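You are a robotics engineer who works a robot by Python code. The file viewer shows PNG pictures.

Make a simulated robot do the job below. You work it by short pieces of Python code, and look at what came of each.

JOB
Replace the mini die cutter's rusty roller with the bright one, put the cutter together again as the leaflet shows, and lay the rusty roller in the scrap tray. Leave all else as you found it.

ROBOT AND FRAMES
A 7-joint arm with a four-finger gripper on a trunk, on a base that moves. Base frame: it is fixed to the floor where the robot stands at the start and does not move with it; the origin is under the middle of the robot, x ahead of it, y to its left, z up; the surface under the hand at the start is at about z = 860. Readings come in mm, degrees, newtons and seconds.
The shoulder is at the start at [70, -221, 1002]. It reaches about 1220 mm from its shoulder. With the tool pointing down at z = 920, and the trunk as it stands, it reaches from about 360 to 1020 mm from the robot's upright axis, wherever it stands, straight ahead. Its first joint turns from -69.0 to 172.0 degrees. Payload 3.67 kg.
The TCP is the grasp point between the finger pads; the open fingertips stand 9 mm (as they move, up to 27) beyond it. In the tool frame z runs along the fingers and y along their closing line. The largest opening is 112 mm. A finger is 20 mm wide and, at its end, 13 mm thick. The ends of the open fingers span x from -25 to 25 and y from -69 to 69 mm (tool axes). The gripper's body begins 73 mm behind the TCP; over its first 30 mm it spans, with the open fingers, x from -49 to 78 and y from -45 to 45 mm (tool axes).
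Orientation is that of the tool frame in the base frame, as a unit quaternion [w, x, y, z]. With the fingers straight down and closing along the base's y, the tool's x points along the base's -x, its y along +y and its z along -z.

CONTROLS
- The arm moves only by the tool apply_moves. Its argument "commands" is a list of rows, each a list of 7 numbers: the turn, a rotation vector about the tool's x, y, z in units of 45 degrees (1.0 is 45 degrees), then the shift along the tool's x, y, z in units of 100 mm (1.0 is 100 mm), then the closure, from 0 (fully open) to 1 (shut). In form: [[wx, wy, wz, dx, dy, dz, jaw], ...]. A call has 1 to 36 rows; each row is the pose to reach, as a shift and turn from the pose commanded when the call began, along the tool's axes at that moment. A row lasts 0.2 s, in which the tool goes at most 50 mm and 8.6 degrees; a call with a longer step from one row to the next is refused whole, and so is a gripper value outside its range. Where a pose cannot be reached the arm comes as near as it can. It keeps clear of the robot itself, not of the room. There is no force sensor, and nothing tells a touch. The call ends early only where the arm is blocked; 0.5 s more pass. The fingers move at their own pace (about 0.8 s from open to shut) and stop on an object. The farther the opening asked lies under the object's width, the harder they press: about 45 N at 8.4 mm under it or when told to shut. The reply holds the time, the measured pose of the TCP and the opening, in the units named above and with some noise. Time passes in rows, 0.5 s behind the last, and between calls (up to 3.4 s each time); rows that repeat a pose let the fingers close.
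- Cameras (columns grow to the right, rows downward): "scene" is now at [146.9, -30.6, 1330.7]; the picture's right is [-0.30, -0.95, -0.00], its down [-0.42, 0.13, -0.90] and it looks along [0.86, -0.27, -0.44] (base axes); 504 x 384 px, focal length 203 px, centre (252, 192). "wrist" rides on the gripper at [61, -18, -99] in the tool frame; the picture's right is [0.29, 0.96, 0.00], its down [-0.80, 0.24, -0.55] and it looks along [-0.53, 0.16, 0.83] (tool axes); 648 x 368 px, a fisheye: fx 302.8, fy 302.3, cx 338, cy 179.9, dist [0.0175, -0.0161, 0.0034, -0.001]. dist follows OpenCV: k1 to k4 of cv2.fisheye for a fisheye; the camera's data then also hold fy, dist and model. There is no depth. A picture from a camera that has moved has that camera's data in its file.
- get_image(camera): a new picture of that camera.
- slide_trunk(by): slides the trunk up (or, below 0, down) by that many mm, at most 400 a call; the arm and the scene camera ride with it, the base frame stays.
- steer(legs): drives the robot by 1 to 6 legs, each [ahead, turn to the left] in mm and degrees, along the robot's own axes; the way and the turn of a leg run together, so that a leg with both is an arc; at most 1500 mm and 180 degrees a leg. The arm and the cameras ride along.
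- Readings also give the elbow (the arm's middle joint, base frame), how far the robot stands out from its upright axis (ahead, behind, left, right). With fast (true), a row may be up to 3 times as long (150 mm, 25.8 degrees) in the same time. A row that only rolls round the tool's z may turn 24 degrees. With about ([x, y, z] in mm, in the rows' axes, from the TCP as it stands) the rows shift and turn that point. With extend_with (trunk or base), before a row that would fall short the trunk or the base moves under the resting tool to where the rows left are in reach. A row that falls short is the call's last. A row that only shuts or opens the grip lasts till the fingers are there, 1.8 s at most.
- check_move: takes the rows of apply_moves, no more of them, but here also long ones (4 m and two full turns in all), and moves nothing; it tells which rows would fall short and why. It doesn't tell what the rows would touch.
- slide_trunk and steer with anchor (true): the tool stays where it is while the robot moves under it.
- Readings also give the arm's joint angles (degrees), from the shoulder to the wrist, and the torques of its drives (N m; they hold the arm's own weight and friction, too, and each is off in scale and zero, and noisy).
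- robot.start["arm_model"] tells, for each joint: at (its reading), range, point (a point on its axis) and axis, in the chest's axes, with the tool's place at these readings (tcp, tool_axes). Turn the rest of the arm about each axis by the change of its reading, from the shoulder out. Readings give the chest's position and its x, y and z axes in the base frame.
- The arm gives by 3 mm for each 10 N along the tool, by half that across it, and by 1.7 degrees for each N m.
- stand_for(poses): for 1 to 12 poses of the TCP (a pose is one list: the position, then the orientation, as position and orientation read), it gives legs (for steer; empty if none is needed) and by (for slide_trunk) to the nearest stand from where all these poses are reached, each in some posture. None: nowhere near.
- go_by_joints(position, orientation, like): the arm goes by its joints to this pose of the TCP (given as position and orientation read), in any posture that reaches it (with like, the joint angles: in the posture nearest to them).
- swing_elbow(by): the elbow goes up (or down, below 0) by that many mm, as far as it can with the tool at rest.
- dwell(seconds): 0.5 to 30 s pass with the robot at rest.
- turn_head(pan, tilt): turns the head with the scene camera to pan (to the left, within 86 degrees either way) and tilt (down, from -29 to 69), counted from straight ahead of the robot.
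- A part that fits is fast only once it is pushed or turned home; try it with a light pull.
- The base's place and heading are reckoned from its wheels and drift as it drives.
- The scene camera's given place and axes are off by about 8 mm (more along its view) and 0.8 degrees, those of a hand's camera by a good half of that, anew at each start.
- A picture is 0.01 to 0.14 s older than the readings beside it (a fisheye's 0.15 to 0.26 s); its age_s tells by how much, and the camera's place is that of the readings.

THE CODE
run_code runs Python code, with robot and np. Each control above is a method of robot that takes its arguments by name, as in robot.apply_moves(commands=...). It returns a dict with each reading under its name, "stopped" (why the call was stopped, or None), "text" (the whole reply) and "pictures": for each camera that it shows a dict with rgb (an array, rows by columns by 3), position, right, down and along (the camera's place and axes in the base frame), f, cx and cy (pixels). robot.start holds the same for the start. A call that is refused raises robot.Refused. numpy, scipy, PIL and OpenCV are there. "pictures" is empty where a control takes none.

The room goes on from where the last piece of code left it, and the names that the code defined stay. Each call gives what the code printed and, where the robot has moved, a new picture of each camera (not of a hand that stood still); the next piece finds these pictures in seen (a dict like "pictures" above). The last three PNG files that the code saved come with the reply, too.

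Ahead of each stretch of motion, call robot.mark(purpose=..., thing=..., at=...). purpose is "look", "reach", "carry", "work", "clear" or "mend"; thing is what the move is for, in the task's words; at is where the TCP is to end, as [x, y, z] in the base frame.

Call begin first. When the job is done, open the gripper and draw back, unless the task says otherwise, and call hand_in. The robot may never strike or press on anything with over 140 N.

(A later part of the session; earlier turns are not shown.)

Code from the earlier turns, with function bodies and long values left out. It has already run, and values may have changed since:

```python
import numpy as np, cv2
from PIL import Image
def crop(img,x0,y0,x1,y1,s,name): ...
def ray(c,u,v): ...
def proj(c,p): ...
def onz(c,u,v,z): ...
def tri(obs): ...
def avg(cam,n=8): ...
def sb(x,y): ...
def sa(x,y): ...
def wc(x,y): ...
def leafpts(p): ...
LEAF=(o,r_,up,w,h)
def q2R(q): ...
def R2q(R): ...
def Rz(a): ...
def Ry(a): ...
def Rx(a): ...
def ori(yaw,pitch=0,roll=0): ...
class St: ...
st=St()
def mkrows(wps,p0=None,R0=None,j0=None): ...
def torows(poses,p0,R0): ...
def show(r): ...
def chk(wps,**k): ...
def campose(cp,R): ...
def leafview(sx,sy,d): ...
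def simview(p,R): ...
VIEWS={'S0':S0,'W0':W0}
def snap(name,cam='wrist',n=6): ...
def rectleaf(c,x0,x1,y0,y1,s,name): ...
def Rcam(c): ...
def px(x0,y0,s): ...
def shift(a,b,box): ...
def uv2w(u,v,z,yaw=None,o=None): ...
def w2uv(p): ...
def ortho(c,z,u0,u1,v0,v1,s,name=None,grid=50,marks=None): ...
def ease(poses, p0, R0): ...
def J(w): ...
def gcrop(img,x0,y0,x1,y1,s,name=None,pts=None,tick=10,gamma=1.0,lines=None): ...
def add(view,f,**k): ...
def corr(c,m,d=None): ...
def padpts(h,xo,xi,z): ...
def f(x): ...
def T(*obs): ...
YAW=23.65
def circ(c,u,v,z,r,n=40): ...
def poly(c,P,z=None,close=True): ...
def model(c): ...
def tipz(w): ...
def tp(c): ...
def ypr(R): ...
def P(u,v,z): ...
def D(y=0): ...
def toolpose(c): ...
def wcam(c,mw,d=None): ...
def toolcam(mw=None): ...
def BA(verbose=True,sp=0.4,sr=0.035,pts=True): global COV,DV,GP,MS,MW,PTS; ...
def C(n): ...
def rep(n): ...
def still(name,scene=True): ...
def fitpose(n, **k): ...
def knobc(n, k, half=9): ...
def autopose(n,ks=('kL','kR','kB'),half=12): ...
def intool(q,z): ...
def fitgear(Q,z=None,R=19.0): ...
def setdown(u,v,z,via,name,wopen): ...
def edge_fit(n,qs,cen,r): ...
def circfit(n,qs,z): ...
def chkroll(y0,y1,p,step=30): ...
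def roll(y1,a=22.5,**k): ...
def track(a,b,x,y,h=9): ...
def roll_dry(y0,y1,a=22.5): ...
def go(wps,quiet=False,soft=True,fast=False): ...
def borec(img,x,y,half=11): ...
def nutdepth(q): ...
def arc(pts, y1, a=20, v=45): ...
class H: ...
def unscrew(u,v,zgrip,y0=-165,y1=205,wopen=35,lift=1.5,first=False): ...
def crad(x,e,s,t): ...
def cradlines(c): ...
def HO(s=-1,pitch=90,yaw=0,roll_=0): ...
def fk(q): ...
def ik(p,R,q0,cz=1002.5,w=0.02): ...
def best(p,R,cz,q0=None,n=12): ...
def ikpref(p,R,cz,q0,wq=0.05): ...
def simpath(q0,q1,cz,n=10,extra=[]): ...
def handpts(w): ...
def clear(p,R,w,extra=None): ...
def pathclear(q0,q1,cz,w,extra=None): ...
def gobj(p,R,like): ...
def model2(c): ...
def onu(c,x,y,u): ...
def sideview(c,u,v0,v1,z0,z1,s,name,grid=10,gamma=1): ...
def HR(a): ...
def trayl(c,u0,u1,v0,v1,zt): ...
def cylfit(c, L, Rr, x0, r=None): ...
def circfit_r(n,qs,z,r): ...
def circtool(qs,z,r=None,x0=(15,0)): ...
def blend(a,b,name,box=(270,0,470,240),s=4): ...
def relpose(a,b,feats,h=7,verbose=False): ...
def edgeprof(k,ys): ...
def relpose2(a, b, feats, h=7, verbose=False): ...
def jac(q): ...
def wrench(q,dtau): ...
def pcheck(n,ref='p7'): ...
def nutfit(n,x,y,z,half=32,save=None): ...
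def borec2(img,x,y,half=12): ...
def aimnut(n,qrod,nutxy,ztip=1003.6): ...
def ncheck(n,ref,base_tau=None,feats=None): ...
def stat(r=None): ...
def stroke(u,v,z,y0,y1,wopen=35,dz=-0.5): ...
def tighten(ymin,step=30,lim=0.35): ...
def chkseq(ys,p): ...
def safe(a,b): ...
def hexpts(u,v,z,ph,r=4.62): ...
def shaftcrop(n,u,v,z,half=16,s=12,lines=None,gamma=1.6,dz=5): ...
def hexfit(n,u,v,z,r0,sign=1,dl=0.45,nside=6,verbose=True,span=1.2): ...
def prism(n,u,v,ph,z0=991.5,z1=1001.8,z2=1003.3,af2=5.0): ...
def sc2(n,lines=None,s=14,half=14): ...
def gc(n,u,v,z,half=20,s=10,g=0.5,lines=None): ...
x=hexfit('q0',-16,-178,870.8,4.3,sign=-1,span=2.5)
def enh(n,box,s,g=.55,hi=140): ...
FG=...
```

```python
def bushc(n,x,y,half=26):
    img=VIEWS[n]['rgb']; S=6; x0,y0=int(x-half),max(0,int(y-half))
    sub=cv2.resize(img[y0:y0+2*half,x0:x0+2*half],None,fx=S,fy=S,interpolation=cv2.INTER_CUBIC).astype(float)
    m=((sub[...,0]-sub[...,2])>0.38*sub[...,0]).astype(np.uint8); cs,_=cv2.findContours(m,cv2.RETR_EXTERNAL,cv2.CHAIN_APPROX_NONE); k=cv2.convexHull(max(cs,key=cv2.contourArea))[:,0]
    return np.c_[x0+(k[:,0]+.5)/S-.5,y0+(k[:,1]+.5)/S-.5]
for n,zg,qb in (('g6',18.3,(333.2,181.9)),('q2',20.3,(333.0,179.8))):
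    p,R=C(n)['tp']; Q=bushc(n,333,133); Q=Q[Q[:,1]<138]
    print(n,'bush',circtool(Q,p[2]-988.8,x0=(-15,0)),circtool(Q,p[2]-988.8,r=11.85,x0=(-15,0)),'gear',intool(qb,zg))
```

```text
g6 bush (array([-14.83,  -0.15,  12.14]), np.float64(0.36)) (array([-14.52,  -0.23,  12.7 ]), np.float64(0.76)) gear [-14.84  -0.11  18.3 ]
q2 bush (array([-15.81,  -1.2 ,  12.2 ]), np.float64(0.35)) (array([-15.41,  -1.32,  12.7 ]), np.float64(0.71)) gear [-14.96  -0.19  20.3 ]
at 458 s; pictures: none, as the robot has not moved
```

```python
go([dict(p=P(19.0,-0.8,1038.5),v=14)])
still('q3'); 
FQ=[(327,48,('z',990)),(387,66,('z',990)),(252,24,('z',1002)),(459,86,('z',1002)),(166,121,('z',877)),(113,128,('z',870)),(72,128,('z',900)),(510,204,('z',875)),(495,140,('z',885)),(348,76,('z',991)),(178,165,('z',877)),(214,83,('z',988)),(484,67,('z',988)),(174,61,('z',870))]
DV['q3']=relpose2('q2','q3',FQ); rep('q3')
```

```text
t 458.6 pos [ 717.6    7.7 1038. ] err [-0.23  0.11 -0.5 ] rot err [ 0.18  0.27 -0.11] open 37.4 stopped None
   q [123.6, 8.2, 35.4, 101.3, -52.6, -43.3, 35.6] tau [49.29, 5.67, 8.69, -10.9, -0.12, 0.86, 0.54] chest z 1332.2
q2 -> q3 n 10 dpos uvz [  0.89  -1.48 -27.87] rot uvz [ 0.06 -0.    0.03] med 0.1
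q3 actual uvz [  19.21   -0.58 1038.72] cmd [  19.    -0.8 1038.5] ypr [-0.2  -0.03  0.17] open 37.4 tau [ 48.89   6.72   8.62 -10.9   -0.06   0.83   0.54]
at 459 s; pictures: scene, wrist
```

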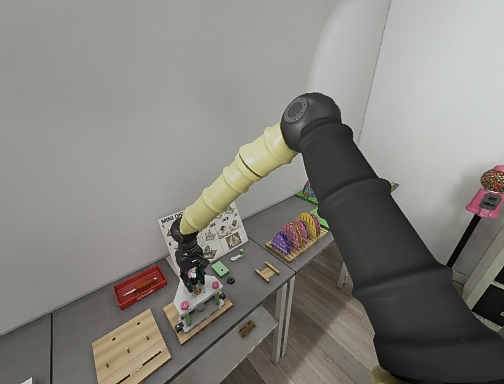

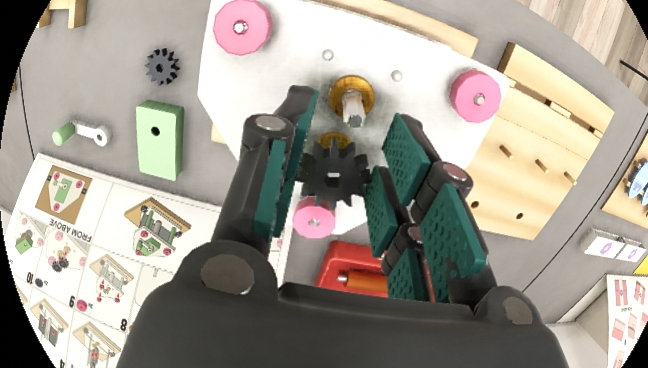

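```python
robot.mark(purpose='work',thing='rear gear',at=[float(x) for x in P(18.9,-0.5,1022)])
go([dict(p=P(18.9,-0.5,1030.5),v=2.1)],soft=False)
def gcheck(n,ref,box=(292,130,376,218),hi=140):
    still(n); rep(n); F,M,res=wrench(VIEWS[n]['q'],VIEWS[n]['tau']-VIEWS[ref]['tau']); print('F',F,'M',M)
    Image.fromarray(np.concatenate([enh(k,box,9,hi=hi) for k in (ref,n)],1)).save('a.png')
gcheck('q4','q3')
```

```text
t 460.3 pos [ 717.9    7.6 1031.1] err [ 0.29 -0.22  0.6 ] rot err [ 0.18  0.27 -0.11] open 37.4 stopped None
   q [123.0, 8.1, 35.4, 101.1, -53.1, -43.0, 36.0] tau [48.56, 5.71, 8.73, -11.23, 0.0, 1.06, 0.45] chest z 1332.4
q4 actual uvz [  19.26   -0.51 1031.04] cmd [  18.9   -0.5 1030.5] ypr [-0.09 -0.13  0.12] open 37.4 tau [ 47.95   5.83   8.66 -11.4   -0.15   1.     0.55]
F [-2.6  -1.02  2.09] M [ 0.25 -0.35  0.01]
at 461 s; pictures: scene, wrist, a.png
```

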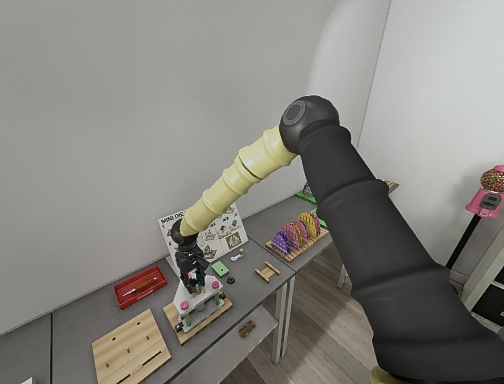

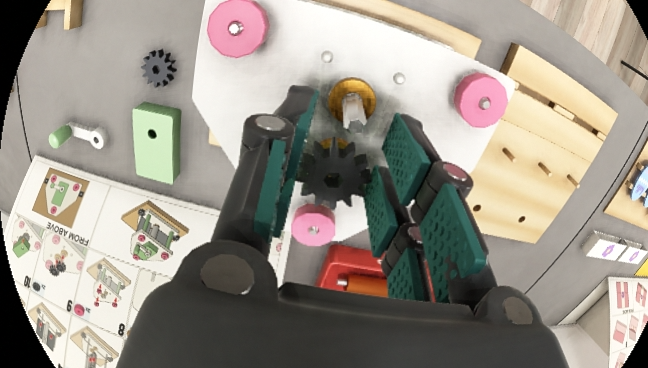

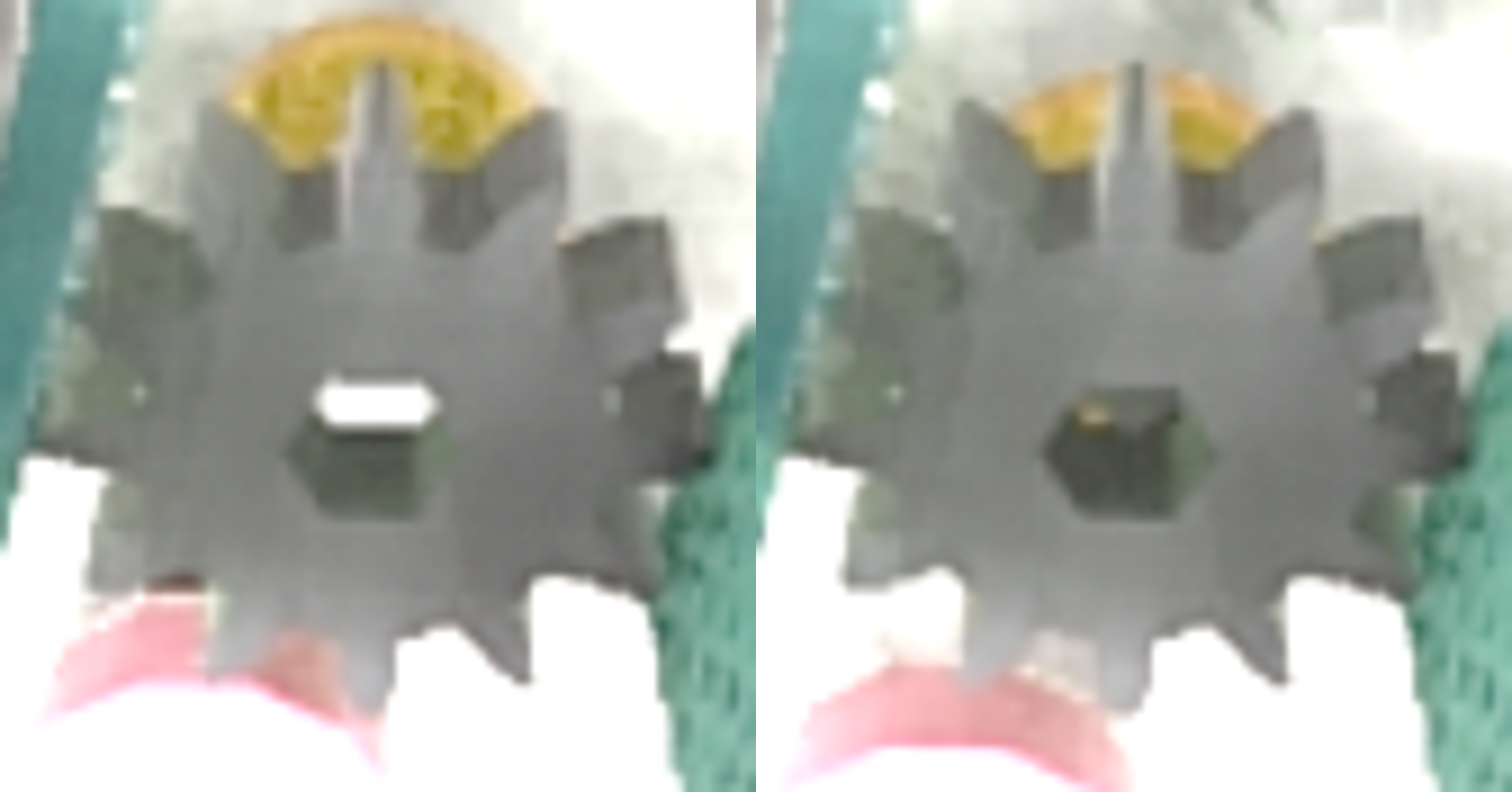

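```python
go([dict(p=P(18.6,-0.55,1025),v=2.8)],soft=False,quiet=True); stat()
if st.last['position'][2]-st.p[2]<2:
    go([dict(p=P(18.6,-0.55,1019.5),v=2.8)],soft=False,quiet=True); stat()
gcheck('q5','q3')
Image.fromarray(np.concatenate([enh(k,(292,115,376,218),8,hi=180) for k in ('g5','q5')],1)).save('b.png')
```

```text
t 461.4 uvz [  18.55   -1.03 1025.1 ] zerr 0.1 open 37.4 rot err z -0.11 tau7 0.54 q [122.7, 7.9, 35.0, 101.1, -53.3, -42.5, 36.1] tau1 49.38
t 462.0 uvz [  18.53   -0.8  1022.2 ] zerr 2.7 open 37.4 rot err z -0.11 tau7 0.51 q [122.5, 7.6, 34.8, 101.0, -53.4, -42.2, 36.3] tau1 44.28
q5 actual uvz [  18.54   -0.53 1022.22] cmd [  18.6    -0.55 1019.5 ] ypr [-0.2   0.12 -0.01] open 37.4 tau [44.92  4.97  7.45 -9.53 -0.15  1.2   0.51]
F [-0.35 -1.46  6.79] M [ 0.21  0.29 -0.03]
at 463 s; pictures: scene, wrist, a.png, b.png
```

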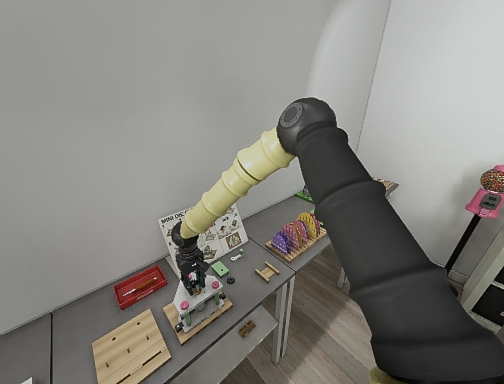

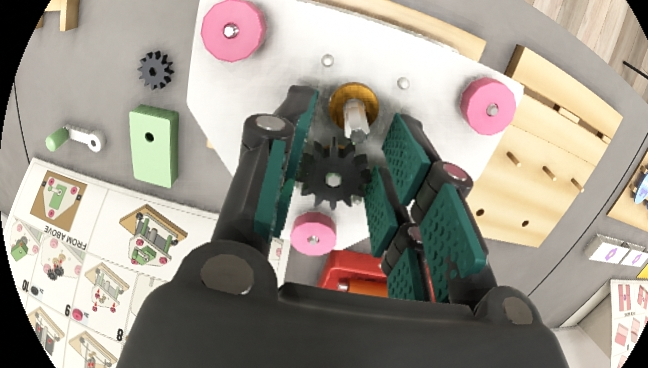

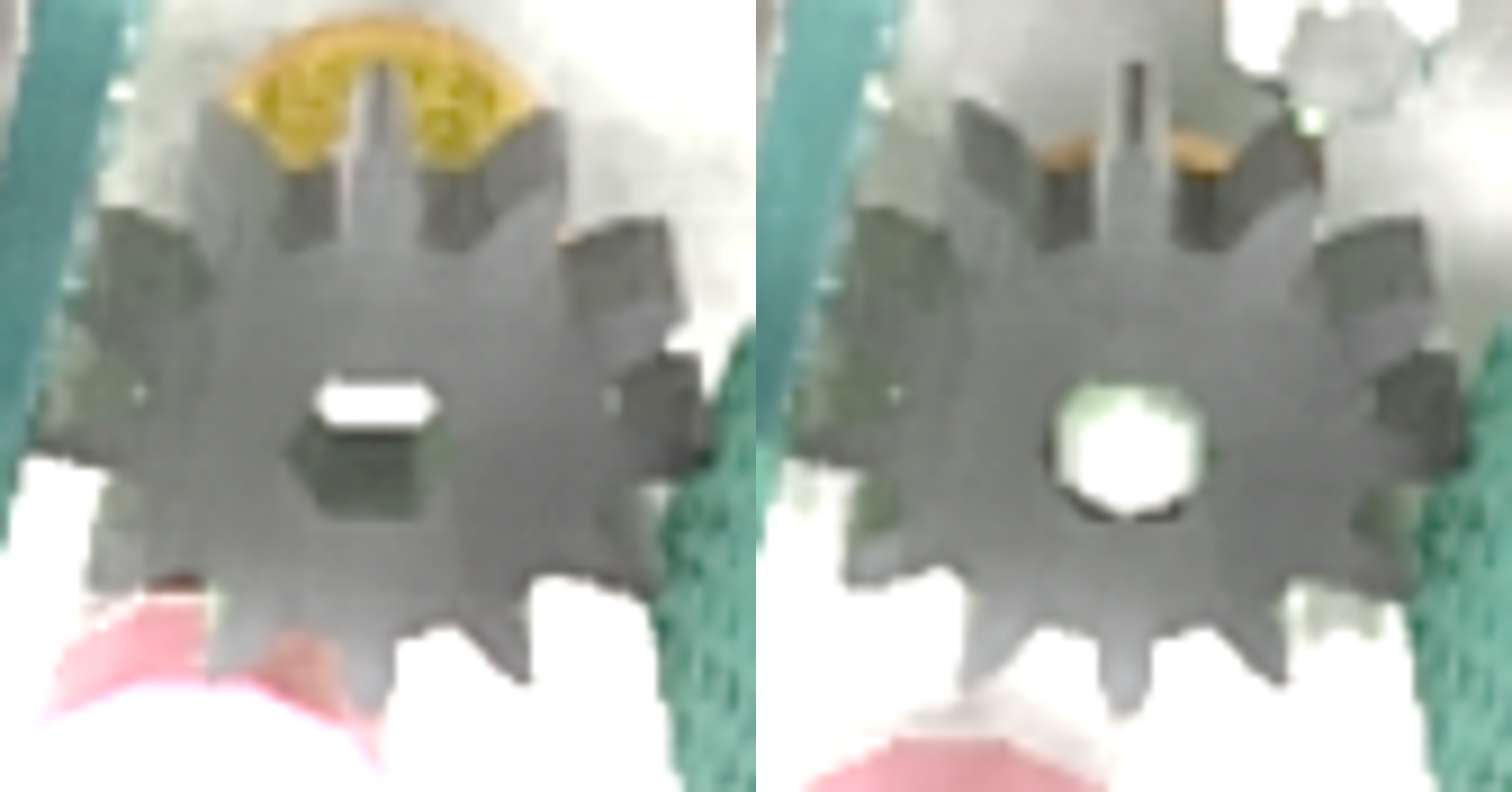

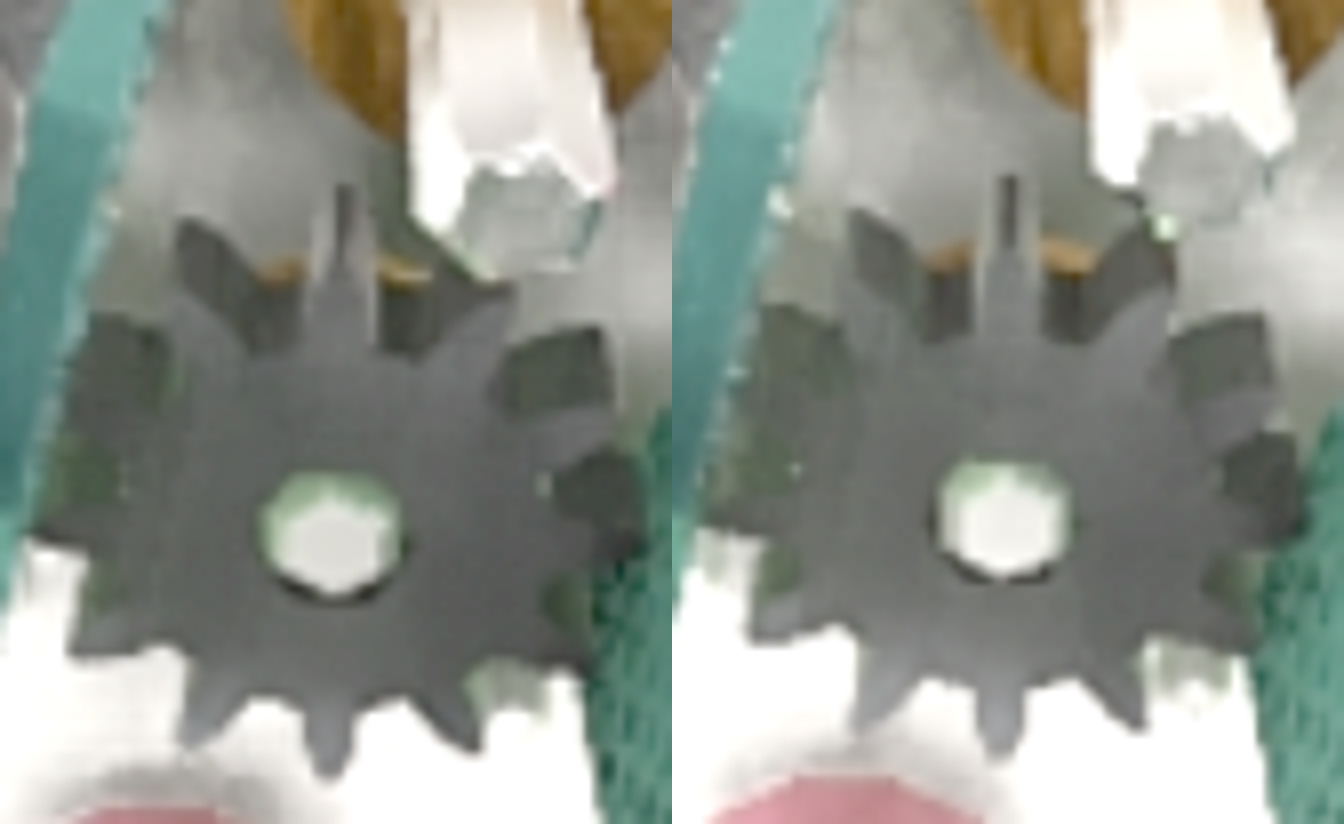

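```python
go([dict(p=P(18.6,-0.55,1017),v=2.8)],soft=False,quiet=True); stat()
snap('q6'); VIEWS['q6']['tau']=np.array(st.last['joint torques']); print(wrench(np.array(st.last['joint angles']),VIEWS['q6']['tau']-VIEWS['q3']['tau'])[:2])
go([dict(p=P(18.6,-0.55,1024.3),v=3.7)],soft=False,quiet=True); stat()
gcheck('q7','q3')
Image.fromarray(np.concatenate([enh(k,(302,135,366,208),8,hi=180) for k in ('q5','q6','q7')],1)).save('b.png')
```

```text
t 462.9 uvz [  18.4    -0.85 1022.1 ] zerr 5.1 open 37.4 rot err z -0.11 tau7 0.58 q [122.6, 7.6, 34.8, 101.0, -53.5, -42.0, 36.3] tau1 39.86
(array([-3.16, -1.06, 15.22]), array([ 0.36, -0.32,  0.04]))
t 463.8 uvz [  19.28   -0.59 1024.1 ] zerr -0.2 open 37.4 rot err z -0.11 tau7 0.48 q [122.7, 7.7, 34.8, 101.1, -53.2, -42.3, 36.1] tau1 48.59
q7 actual uvz [  19.57   -0.2  1024.33] cmd [  18.6    -0.55 1024.3 ] ypr [-0.15 -0.07  0.16] open 37.4 tau [ 48.96   5.62   8.62 -10.42  -0.15   0.93   0.57]
F [ 0.82 -1.26  0.5 ] M [0.4  0.38 0.03]
at 464 s; pictures: scene, wrist, a.png, b.png
```

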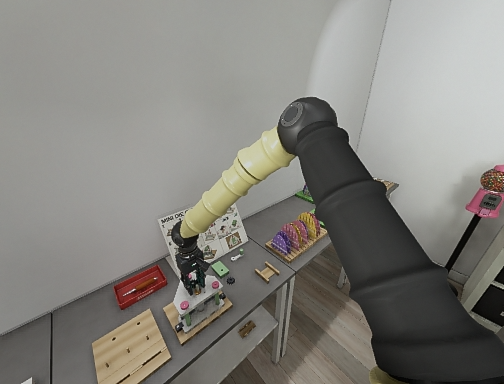

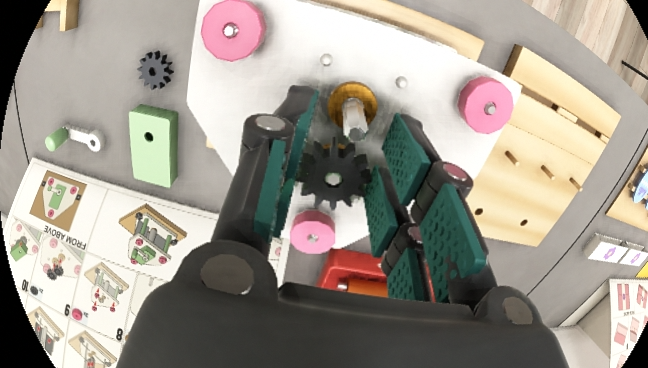

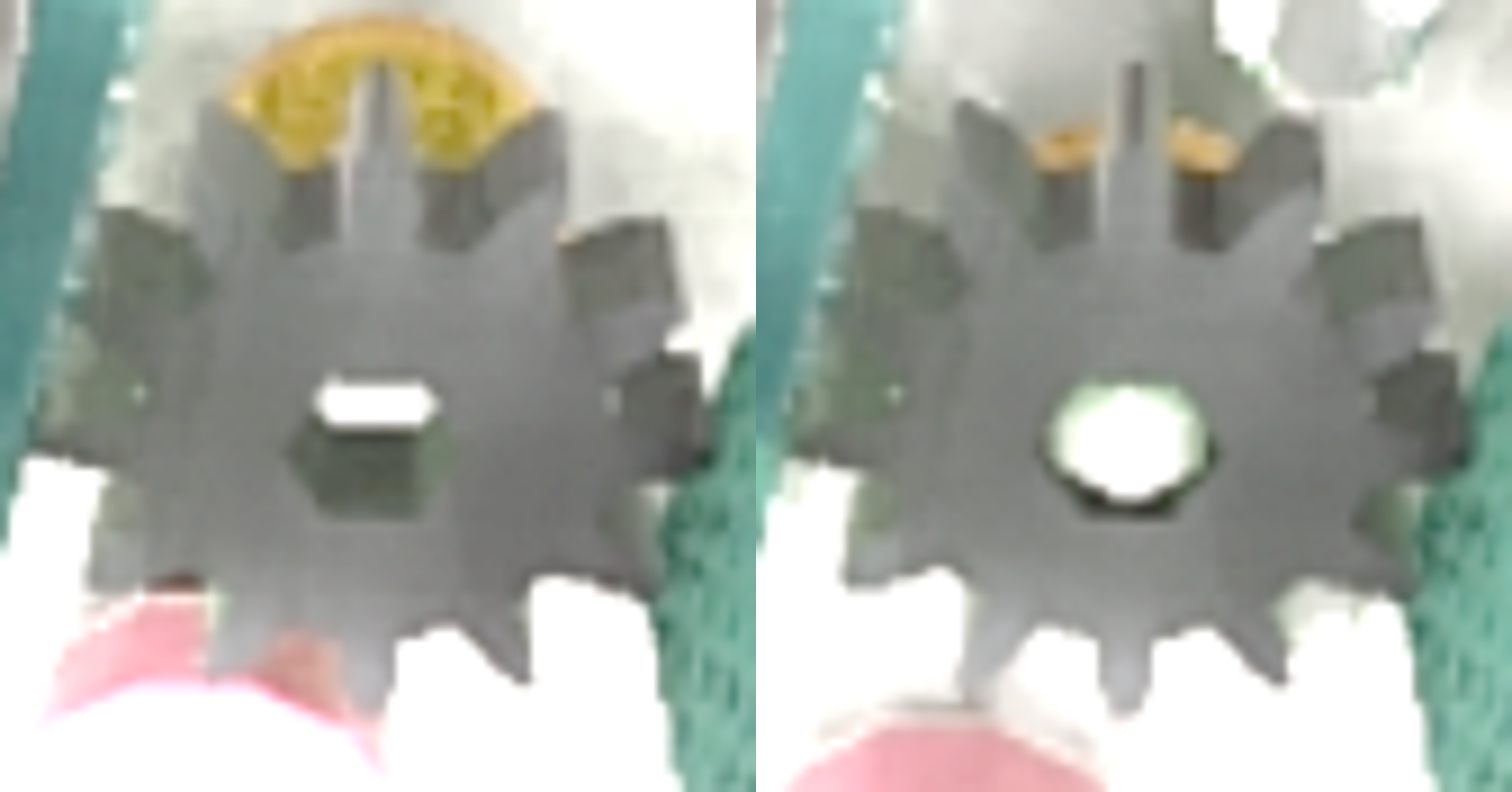

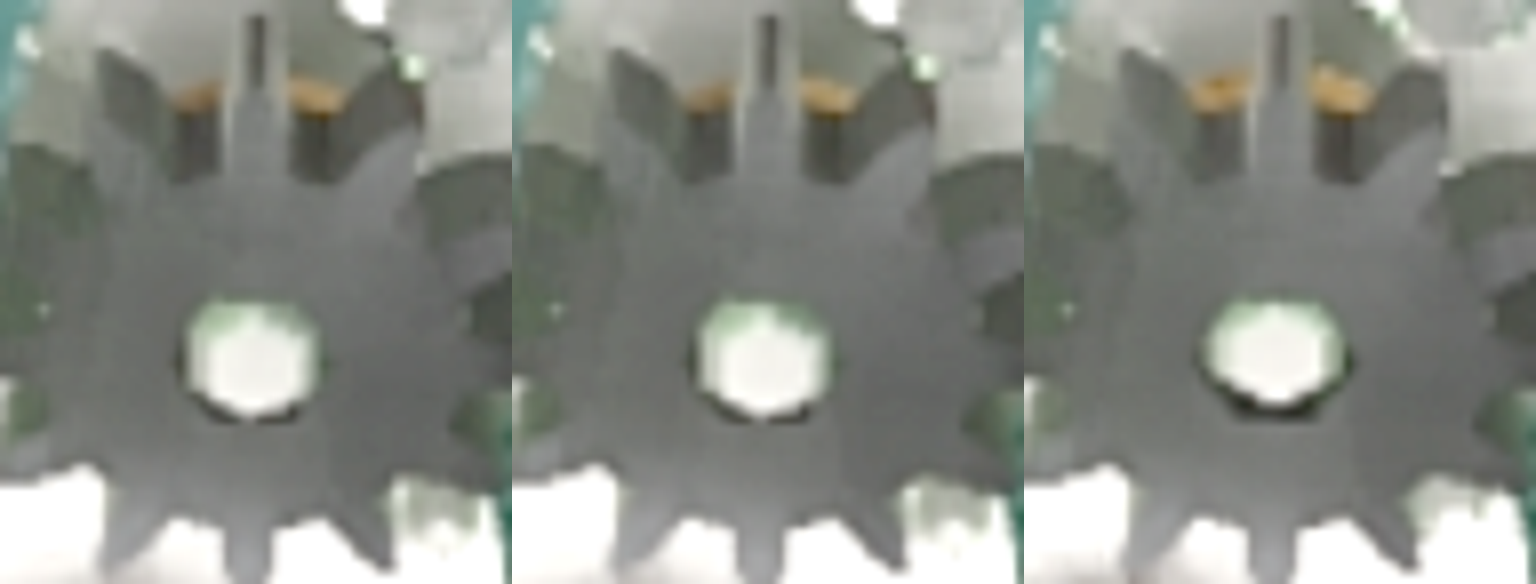

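```python
print(LEAF)
for k in ['W1','W2','W3','W3b','W3c','A1','A2']:
    c=VIEWS[k]; print(k,np.round(w2uv(c['position'])),np.round(Rz(-YAW)@c['along'],2))
```

```text
(array([898.61,  85.02, 864.  ]), array([ 0.46, -0.89,  0.  ]), array([0.43, 0.22, 0.88]), np.float64(440.15203490261695), np.float64(312.1409941985556))
W1 [ -79.    9. 1268.] [ 0.62 -0.01 -0.78]
W2 [  78. -122. 1139.] [ 0.89  0.08 -0.46]
W3 [ 123. -308. 1132.] [ 0.89  0.08 -0.46]
W3b [ 123. -308. 1132.] [ 0.89  0.08 -0.46]
W3c [ 124. -308. 1130.] [ 0.89  0.07 -0.46]
A1 [  26. -178. 1259.] [-0.16  0.53 -0.83]
A2 [  13.  -58. 1223.] [-0.16  0.53 -0.83]
at 464 s; pictures: none, as the robot has not moved
```

```python
o_,r__,up_,w_,h_=LEAF
rectleaf(C('W2'),0,w_,0,h_,3.4,'a.png')
rectleaf(C('W3b'),w_*0.4,w_,0,h_*0.62,5.5,'b.png')
rectleaf(C('W2'),0,w_*0.62,0,h_*0.62,5.5,'c.png')
```

```text
at 464 s; pictures: a.png, b.png, c.png
```

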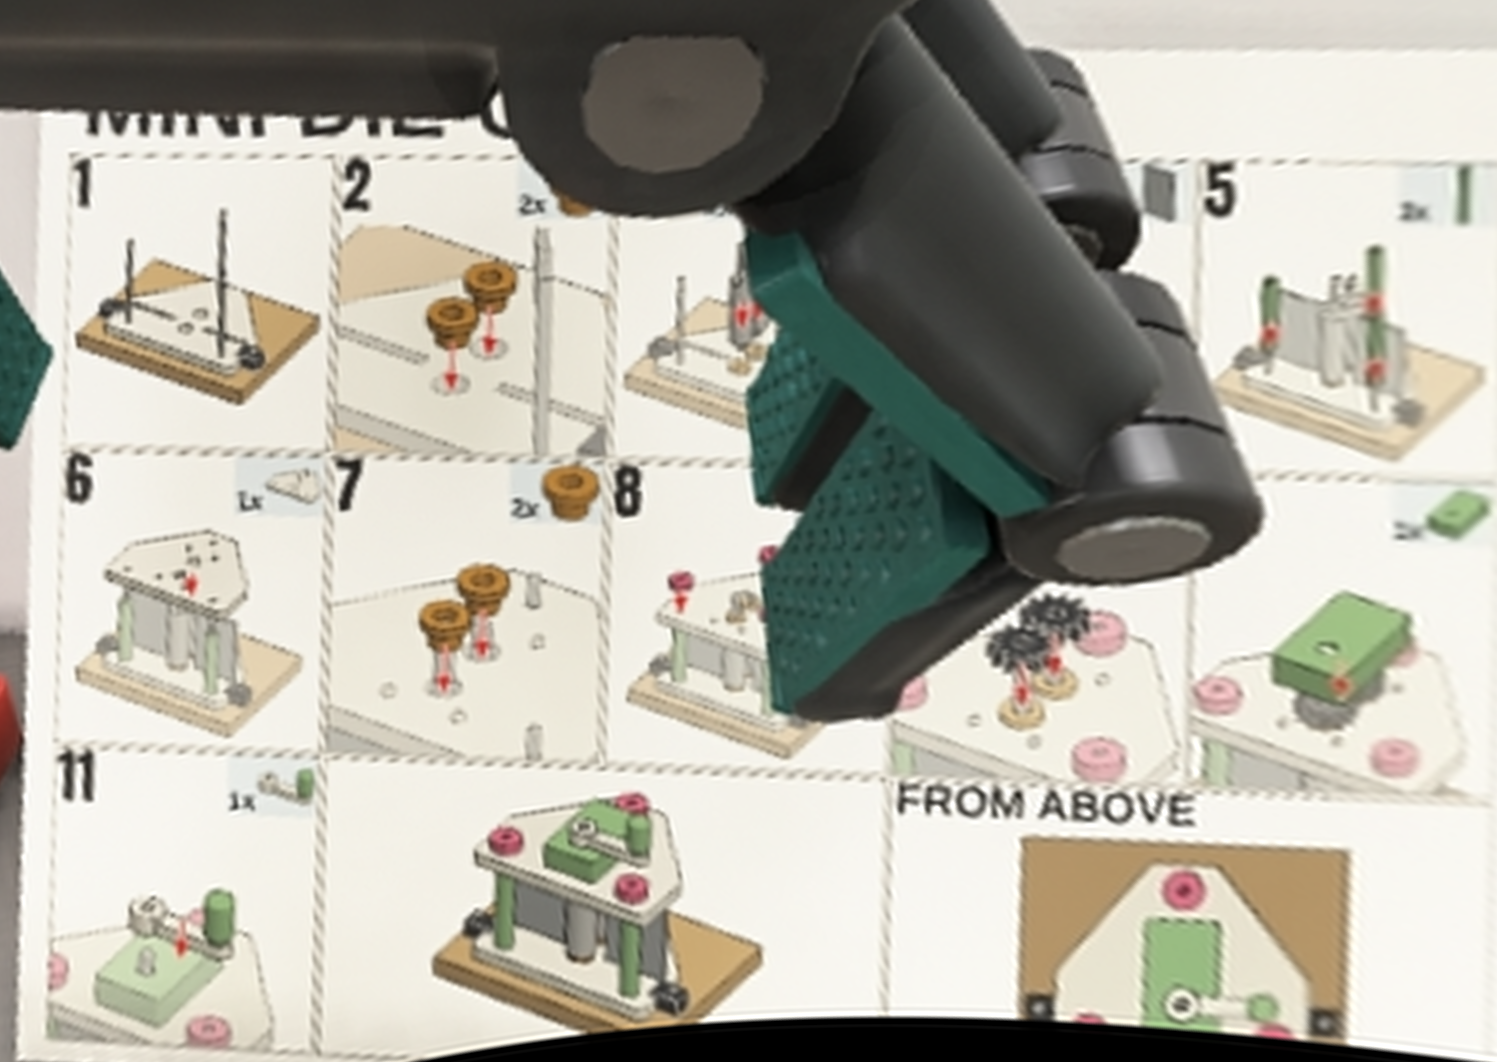

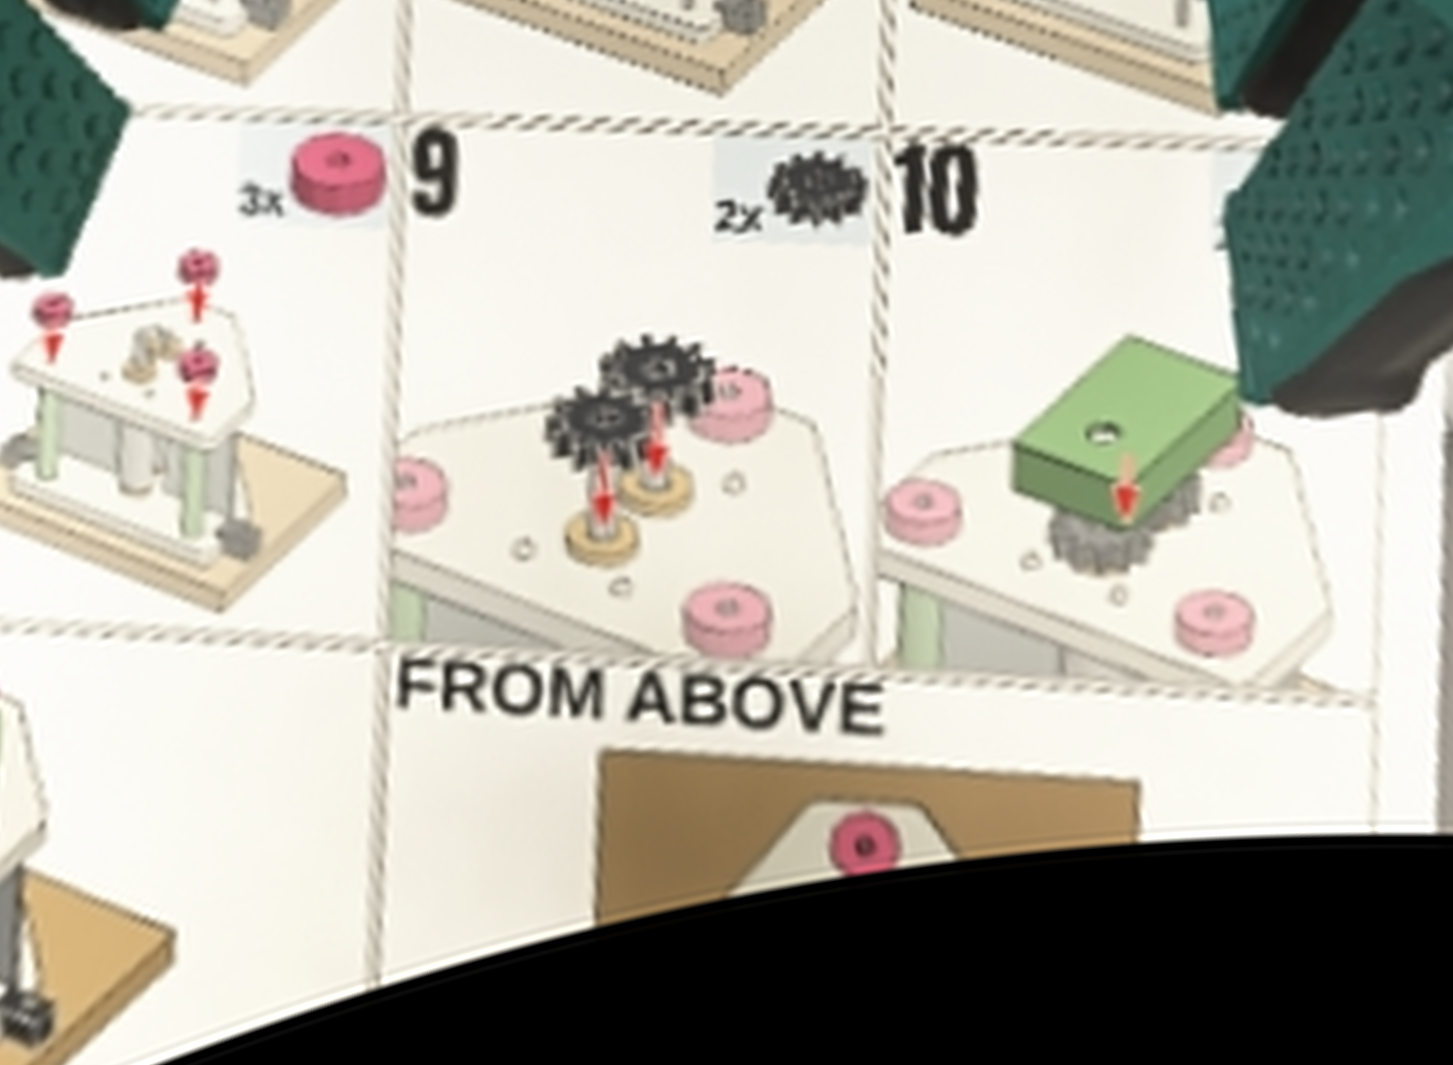

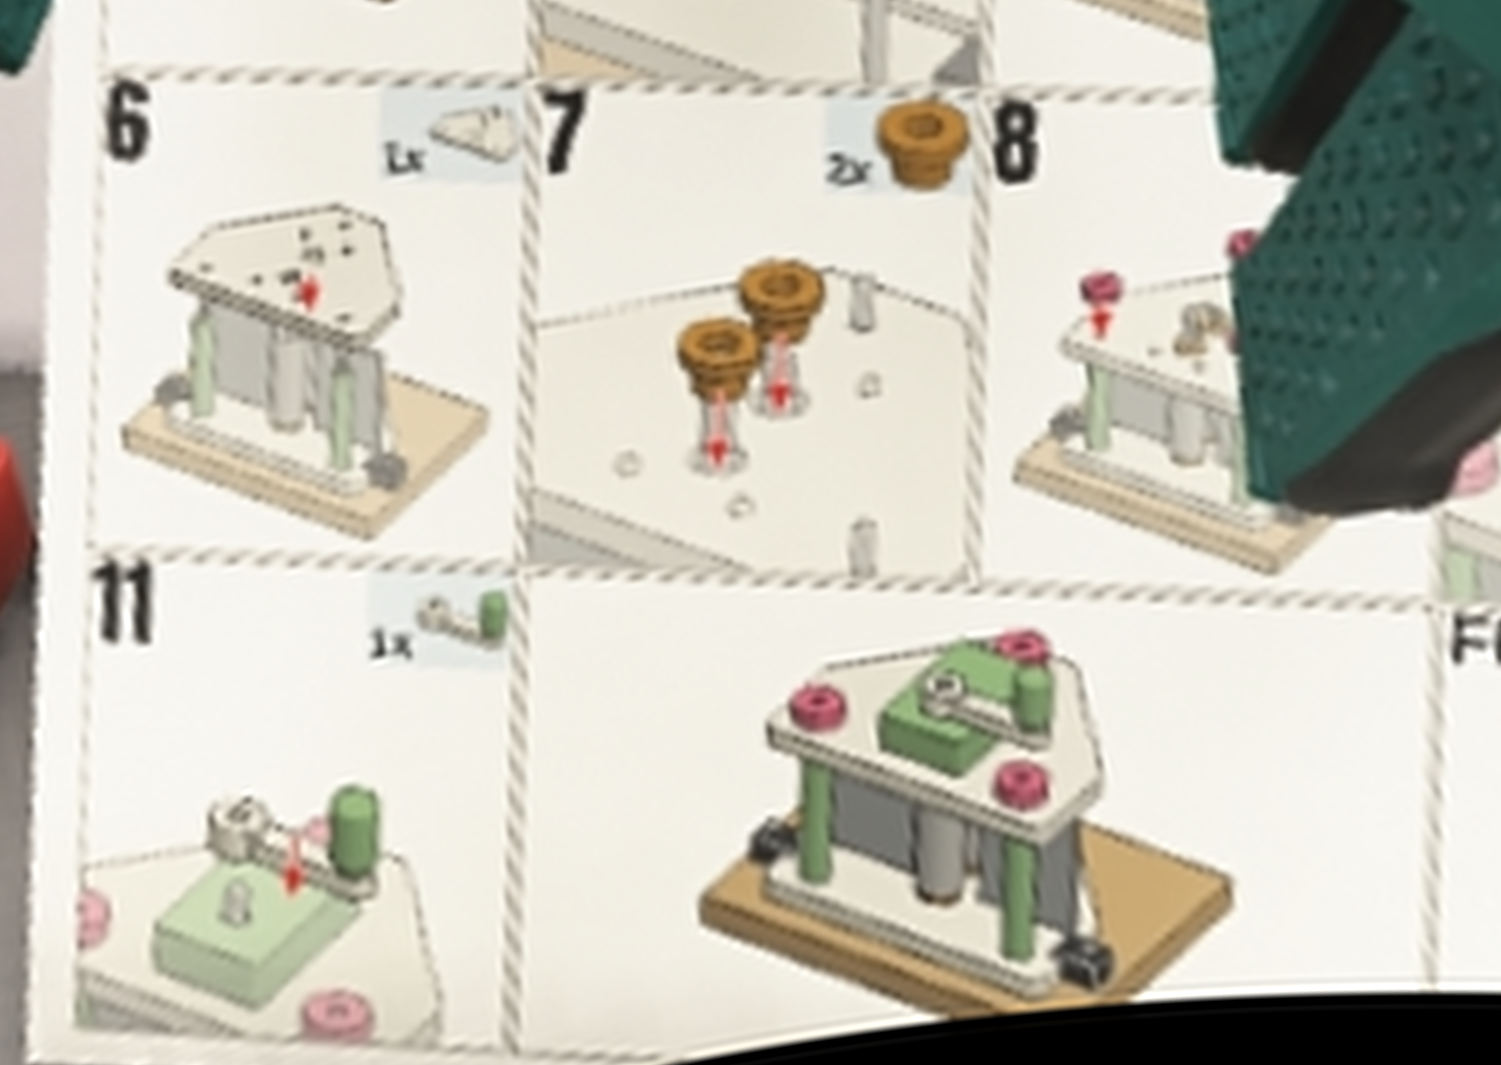

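```python
def gearpose(n,x0=(-15,0,19.5,15),thick=10.0):
    # fit the teeth's top-face tips on the far side and bottom tips on the near side by hand-free ECC against g5
    pass
A=cv2.cvtColor(VIEWS['g5']['rgb'],cv2.COLOR_RGB2GRAY).astype(np.float32)
def reg(n,ref='g5'):
    tc=toolcam(); out={}
    pts={'t_near':(334,139),'t_nl':(315,143),'t_fl':(316,206),'t_f':(333,210),'t_fr':(351,206),'t_l':(303,195),'t_r':(365,157),'shaft':(333,183),'root':(333,150)}
    for k,(x,y) in pts.items():
        try: q,cc=track(VIEWS[ref]['rgb'],VIEWS[n]['rgb'],x,y,5 if k!='shaft' else 6); print(k,np.round(q-[x,y],2),round(cc,2),end=' | ')
        except Exception: print(k,'fail',end=' | ')
    print()
for n in ['q5','q6','q7']: reg(n)
FG5=[(328,62,('z',990)),(404,85,('z',990)),(231,31,('z',1002)),(495,112,('z',1002)),(149,137,('z',877)),(93,143,('z',870)),(52,142,('z',900)),(527,226,('z',875)),(514,159,('z',885)),(186,105,('z',988)),(165,185,('z',877)),(314,241,('z',1002)),(482,213,('z',875))]
for n in ['q5','q6','q7']: relpose2('g5',n,FG5)
Image.fromarray(np.concatenate([enh(k,(316,140,350,196),13,hi=255,g=.8) for k in ('g5','q5','q6')],1)).save('b.png')
```

```text
t_near [-0.91 -0.97] 0.86 | t_nl [-0.05 -1.06] 0.99 | t_fl [ 0.51 -2.81] 0.96 | t_f [-0.13 -2.66] 0.97 | t_fr [-0.59 -2.68] 0.97 | t_l [ 0.3  -2.24] 0.98 | t_r [-1.26 -1.67] 0.99 | shaft [ 0.07 -2.08] 0.98 | root [-0.77 -1.61] 0.85 | 
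t_near [-0.89 -0.77] 0.87 | t_nl [ 0.02 -1.03] 0.99 | t_fl [ 0.48 -2.74] 0.96 | t_f [-0.13 -2.71] 0.97 | t_fr [-0.62 -2.71] 0.97 | t_l [ 0.33 -2.24] 0.98 | t_r [-1.32 -1.66] 0.99 | shaft [-0.02 -2.02] 0.97 | root [-0.78 -1.38] 0.85 | 
t_near [-0.88 -0.71] 0.89 | t_nl [-0.24 -1.13] 0.98 | t_fl [ 0.87 -3.75] 0.92 | t_f [-0.13 -2.73] 0.96 | t_fr [-0.79 -2.95] 0.96 | t_l [ 0.39 -2.25] 0.98 | t_r [-1.51 -1.65] 0.99 | shaft [-0.1  -3.68] 0.99 | root [-1.07 -0.04] 0.82 | 
g5 -> q5 n 10 dpos uvz [ 0.03 -0.93  3.09] rot uvz [ 0.03 -0.1  -0.04] med 0.07
g5 -> q6 n 10 dpos uvz [ 0.03 -0.92  3.09] rot uvz [ 0.03 -0.11 -0.04] med 0.07
g5 -> q7 n 9 dpos uvz [ 0.01 -0.49  4.4 ] rot uvz [ 0.2   0.   -0.01] med 0.05
at 464 s; pictures: b.png
```

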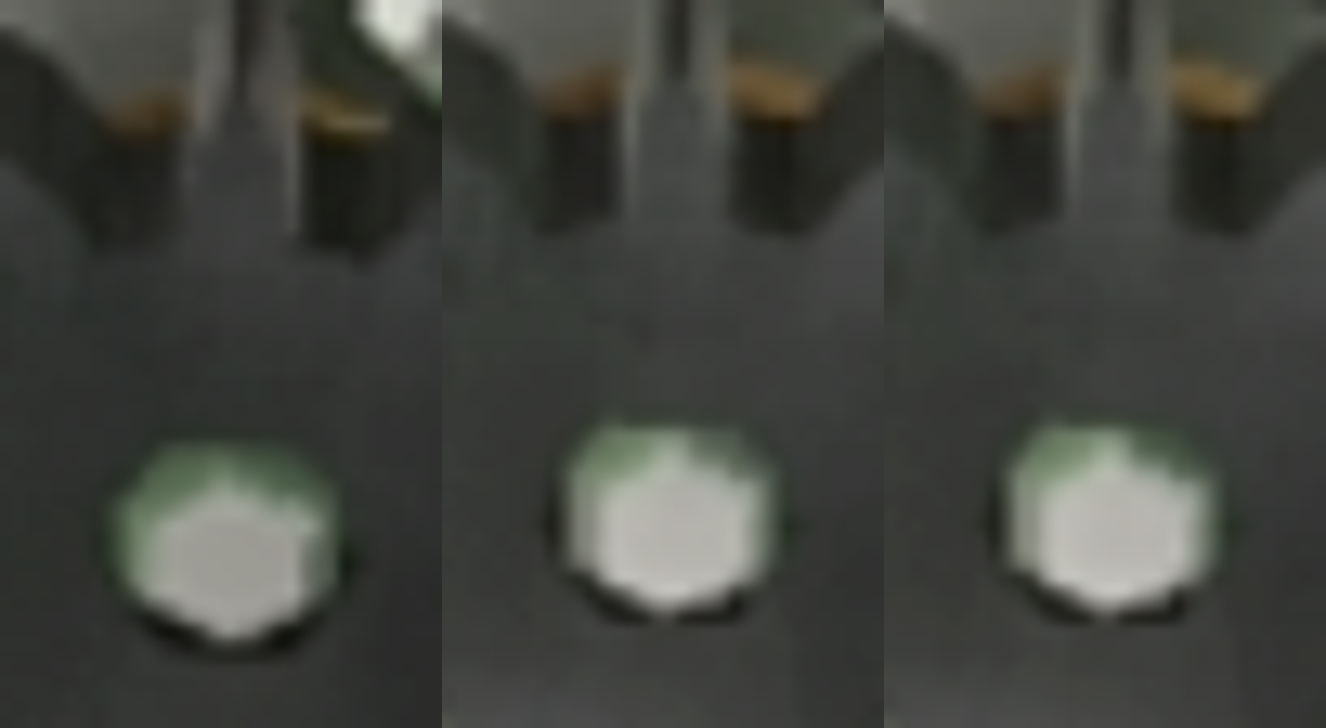

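```python
go([dict(p=P(18.5,-0.4,1036),v=6),dict(p=P(18.5,-0.4,1030.5),v=2.8)],soft=False,quiet=True); stat()
if st.last['position'][2]-st.p[2]<2:
    go([dict(p=P(18.5,-0.4,1022),v=4.3),dict(p=P(18.5,-0.4,1012.5),v=4.8)],soft=False,quiet=True); stat()
    print(wrench(np.array(st.last['joint angles']),np.array(st.last['joint torques'])-VIEWS['q3']['tau'])[:2])
    snap('q8'); z0=st.last['position'][2]
    go([dict(p=P(18.5,-0.4,z0+1.6),v=5)],soft=False,quiet=True); stat()
    gcheck('q9','q3'); reg('q8');reg('q9')
    Image.fromarray(np.concatenate([enh(k,(316,140,350,196),13,hi=255,g=.8) for k in ('q6','q8','q9')],1)).save('b.png')
```

```text
t 465.3 uvz [  19.     -1.23 1030.3 ] zerr -0.2 open 37.4 rot err z -0.11 tau7 0.53 q [123.0, 8.2, 35.4, 101.2, -53.4, -43.0, 36.2] tau1 49.43
t 466.3 uvz [  17.37   -0.73 1022.9 ] zerr 10.4 open 37.4 rot err z -0.22 tau7 0.52 q [122.6, 7.5, 34.6, 101.2, -54.0, -41.5, 36.8] tau1 32.81
(array([-4.65, -1.78, 26.1 ]), array([ 0.  , -0.12, -0.02]))
t 467.4 uvz [  18.59   -0.17 1024.2 ] zerr -0.3 open 37.4 rot err z -0.11 tau7 0.46 q [122.7, 7.7, 34.8, 101.2, -53.2, -42.2, 36.1] tau1 49.31
q9 actual uvz [  18.56    0.06 1024.23] cmd [  18.5   -0.4 1024.5] ypr [-0.08 -0.05  0.15] open 37.4 tau [ 48.87   6.21   8.92 -10.    -0.09   0.87   0.53]
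F [ 2.04 -0.98 -0.13] M [ 0.23  0.51 -0.01]
t_near [-0.91 -0.88] 0.9 | t_nl [-0.12 -1.08] 0.99 | t_fl [ 0.2 -2.2] 0.98 | t_f [-0.07 -2.61] 0.99 | t_fr [-0.36 -2.45] 0.96 | t_l [ 0.29 -2.23] 0.98 | t_r [-1.36 -1.69] 0.99 | shaft [ 0.09 -2.21] 0.97 | root [-0.81 -1.48] 0.83 | 
t_near [-0.76 -0.91] 0.9 | t_nl [-0.14 -0.83] 0.99 | t_fl [ 0.56 -3.11] 0.94 | t_f [-0.08 -2.54] 0.97 | t_fr [-0.78 -3.  ] 0.98 | t_l [ 0.27 -1.92] 0.98 | t_r [-1.3  -1.54] 0.99 | shaft [-0.33 -3.92] 0.98 | root [-0.84 -0.03] 0.84 |
at 468 s; pictures: scene, wrist, a.png, b.png
```

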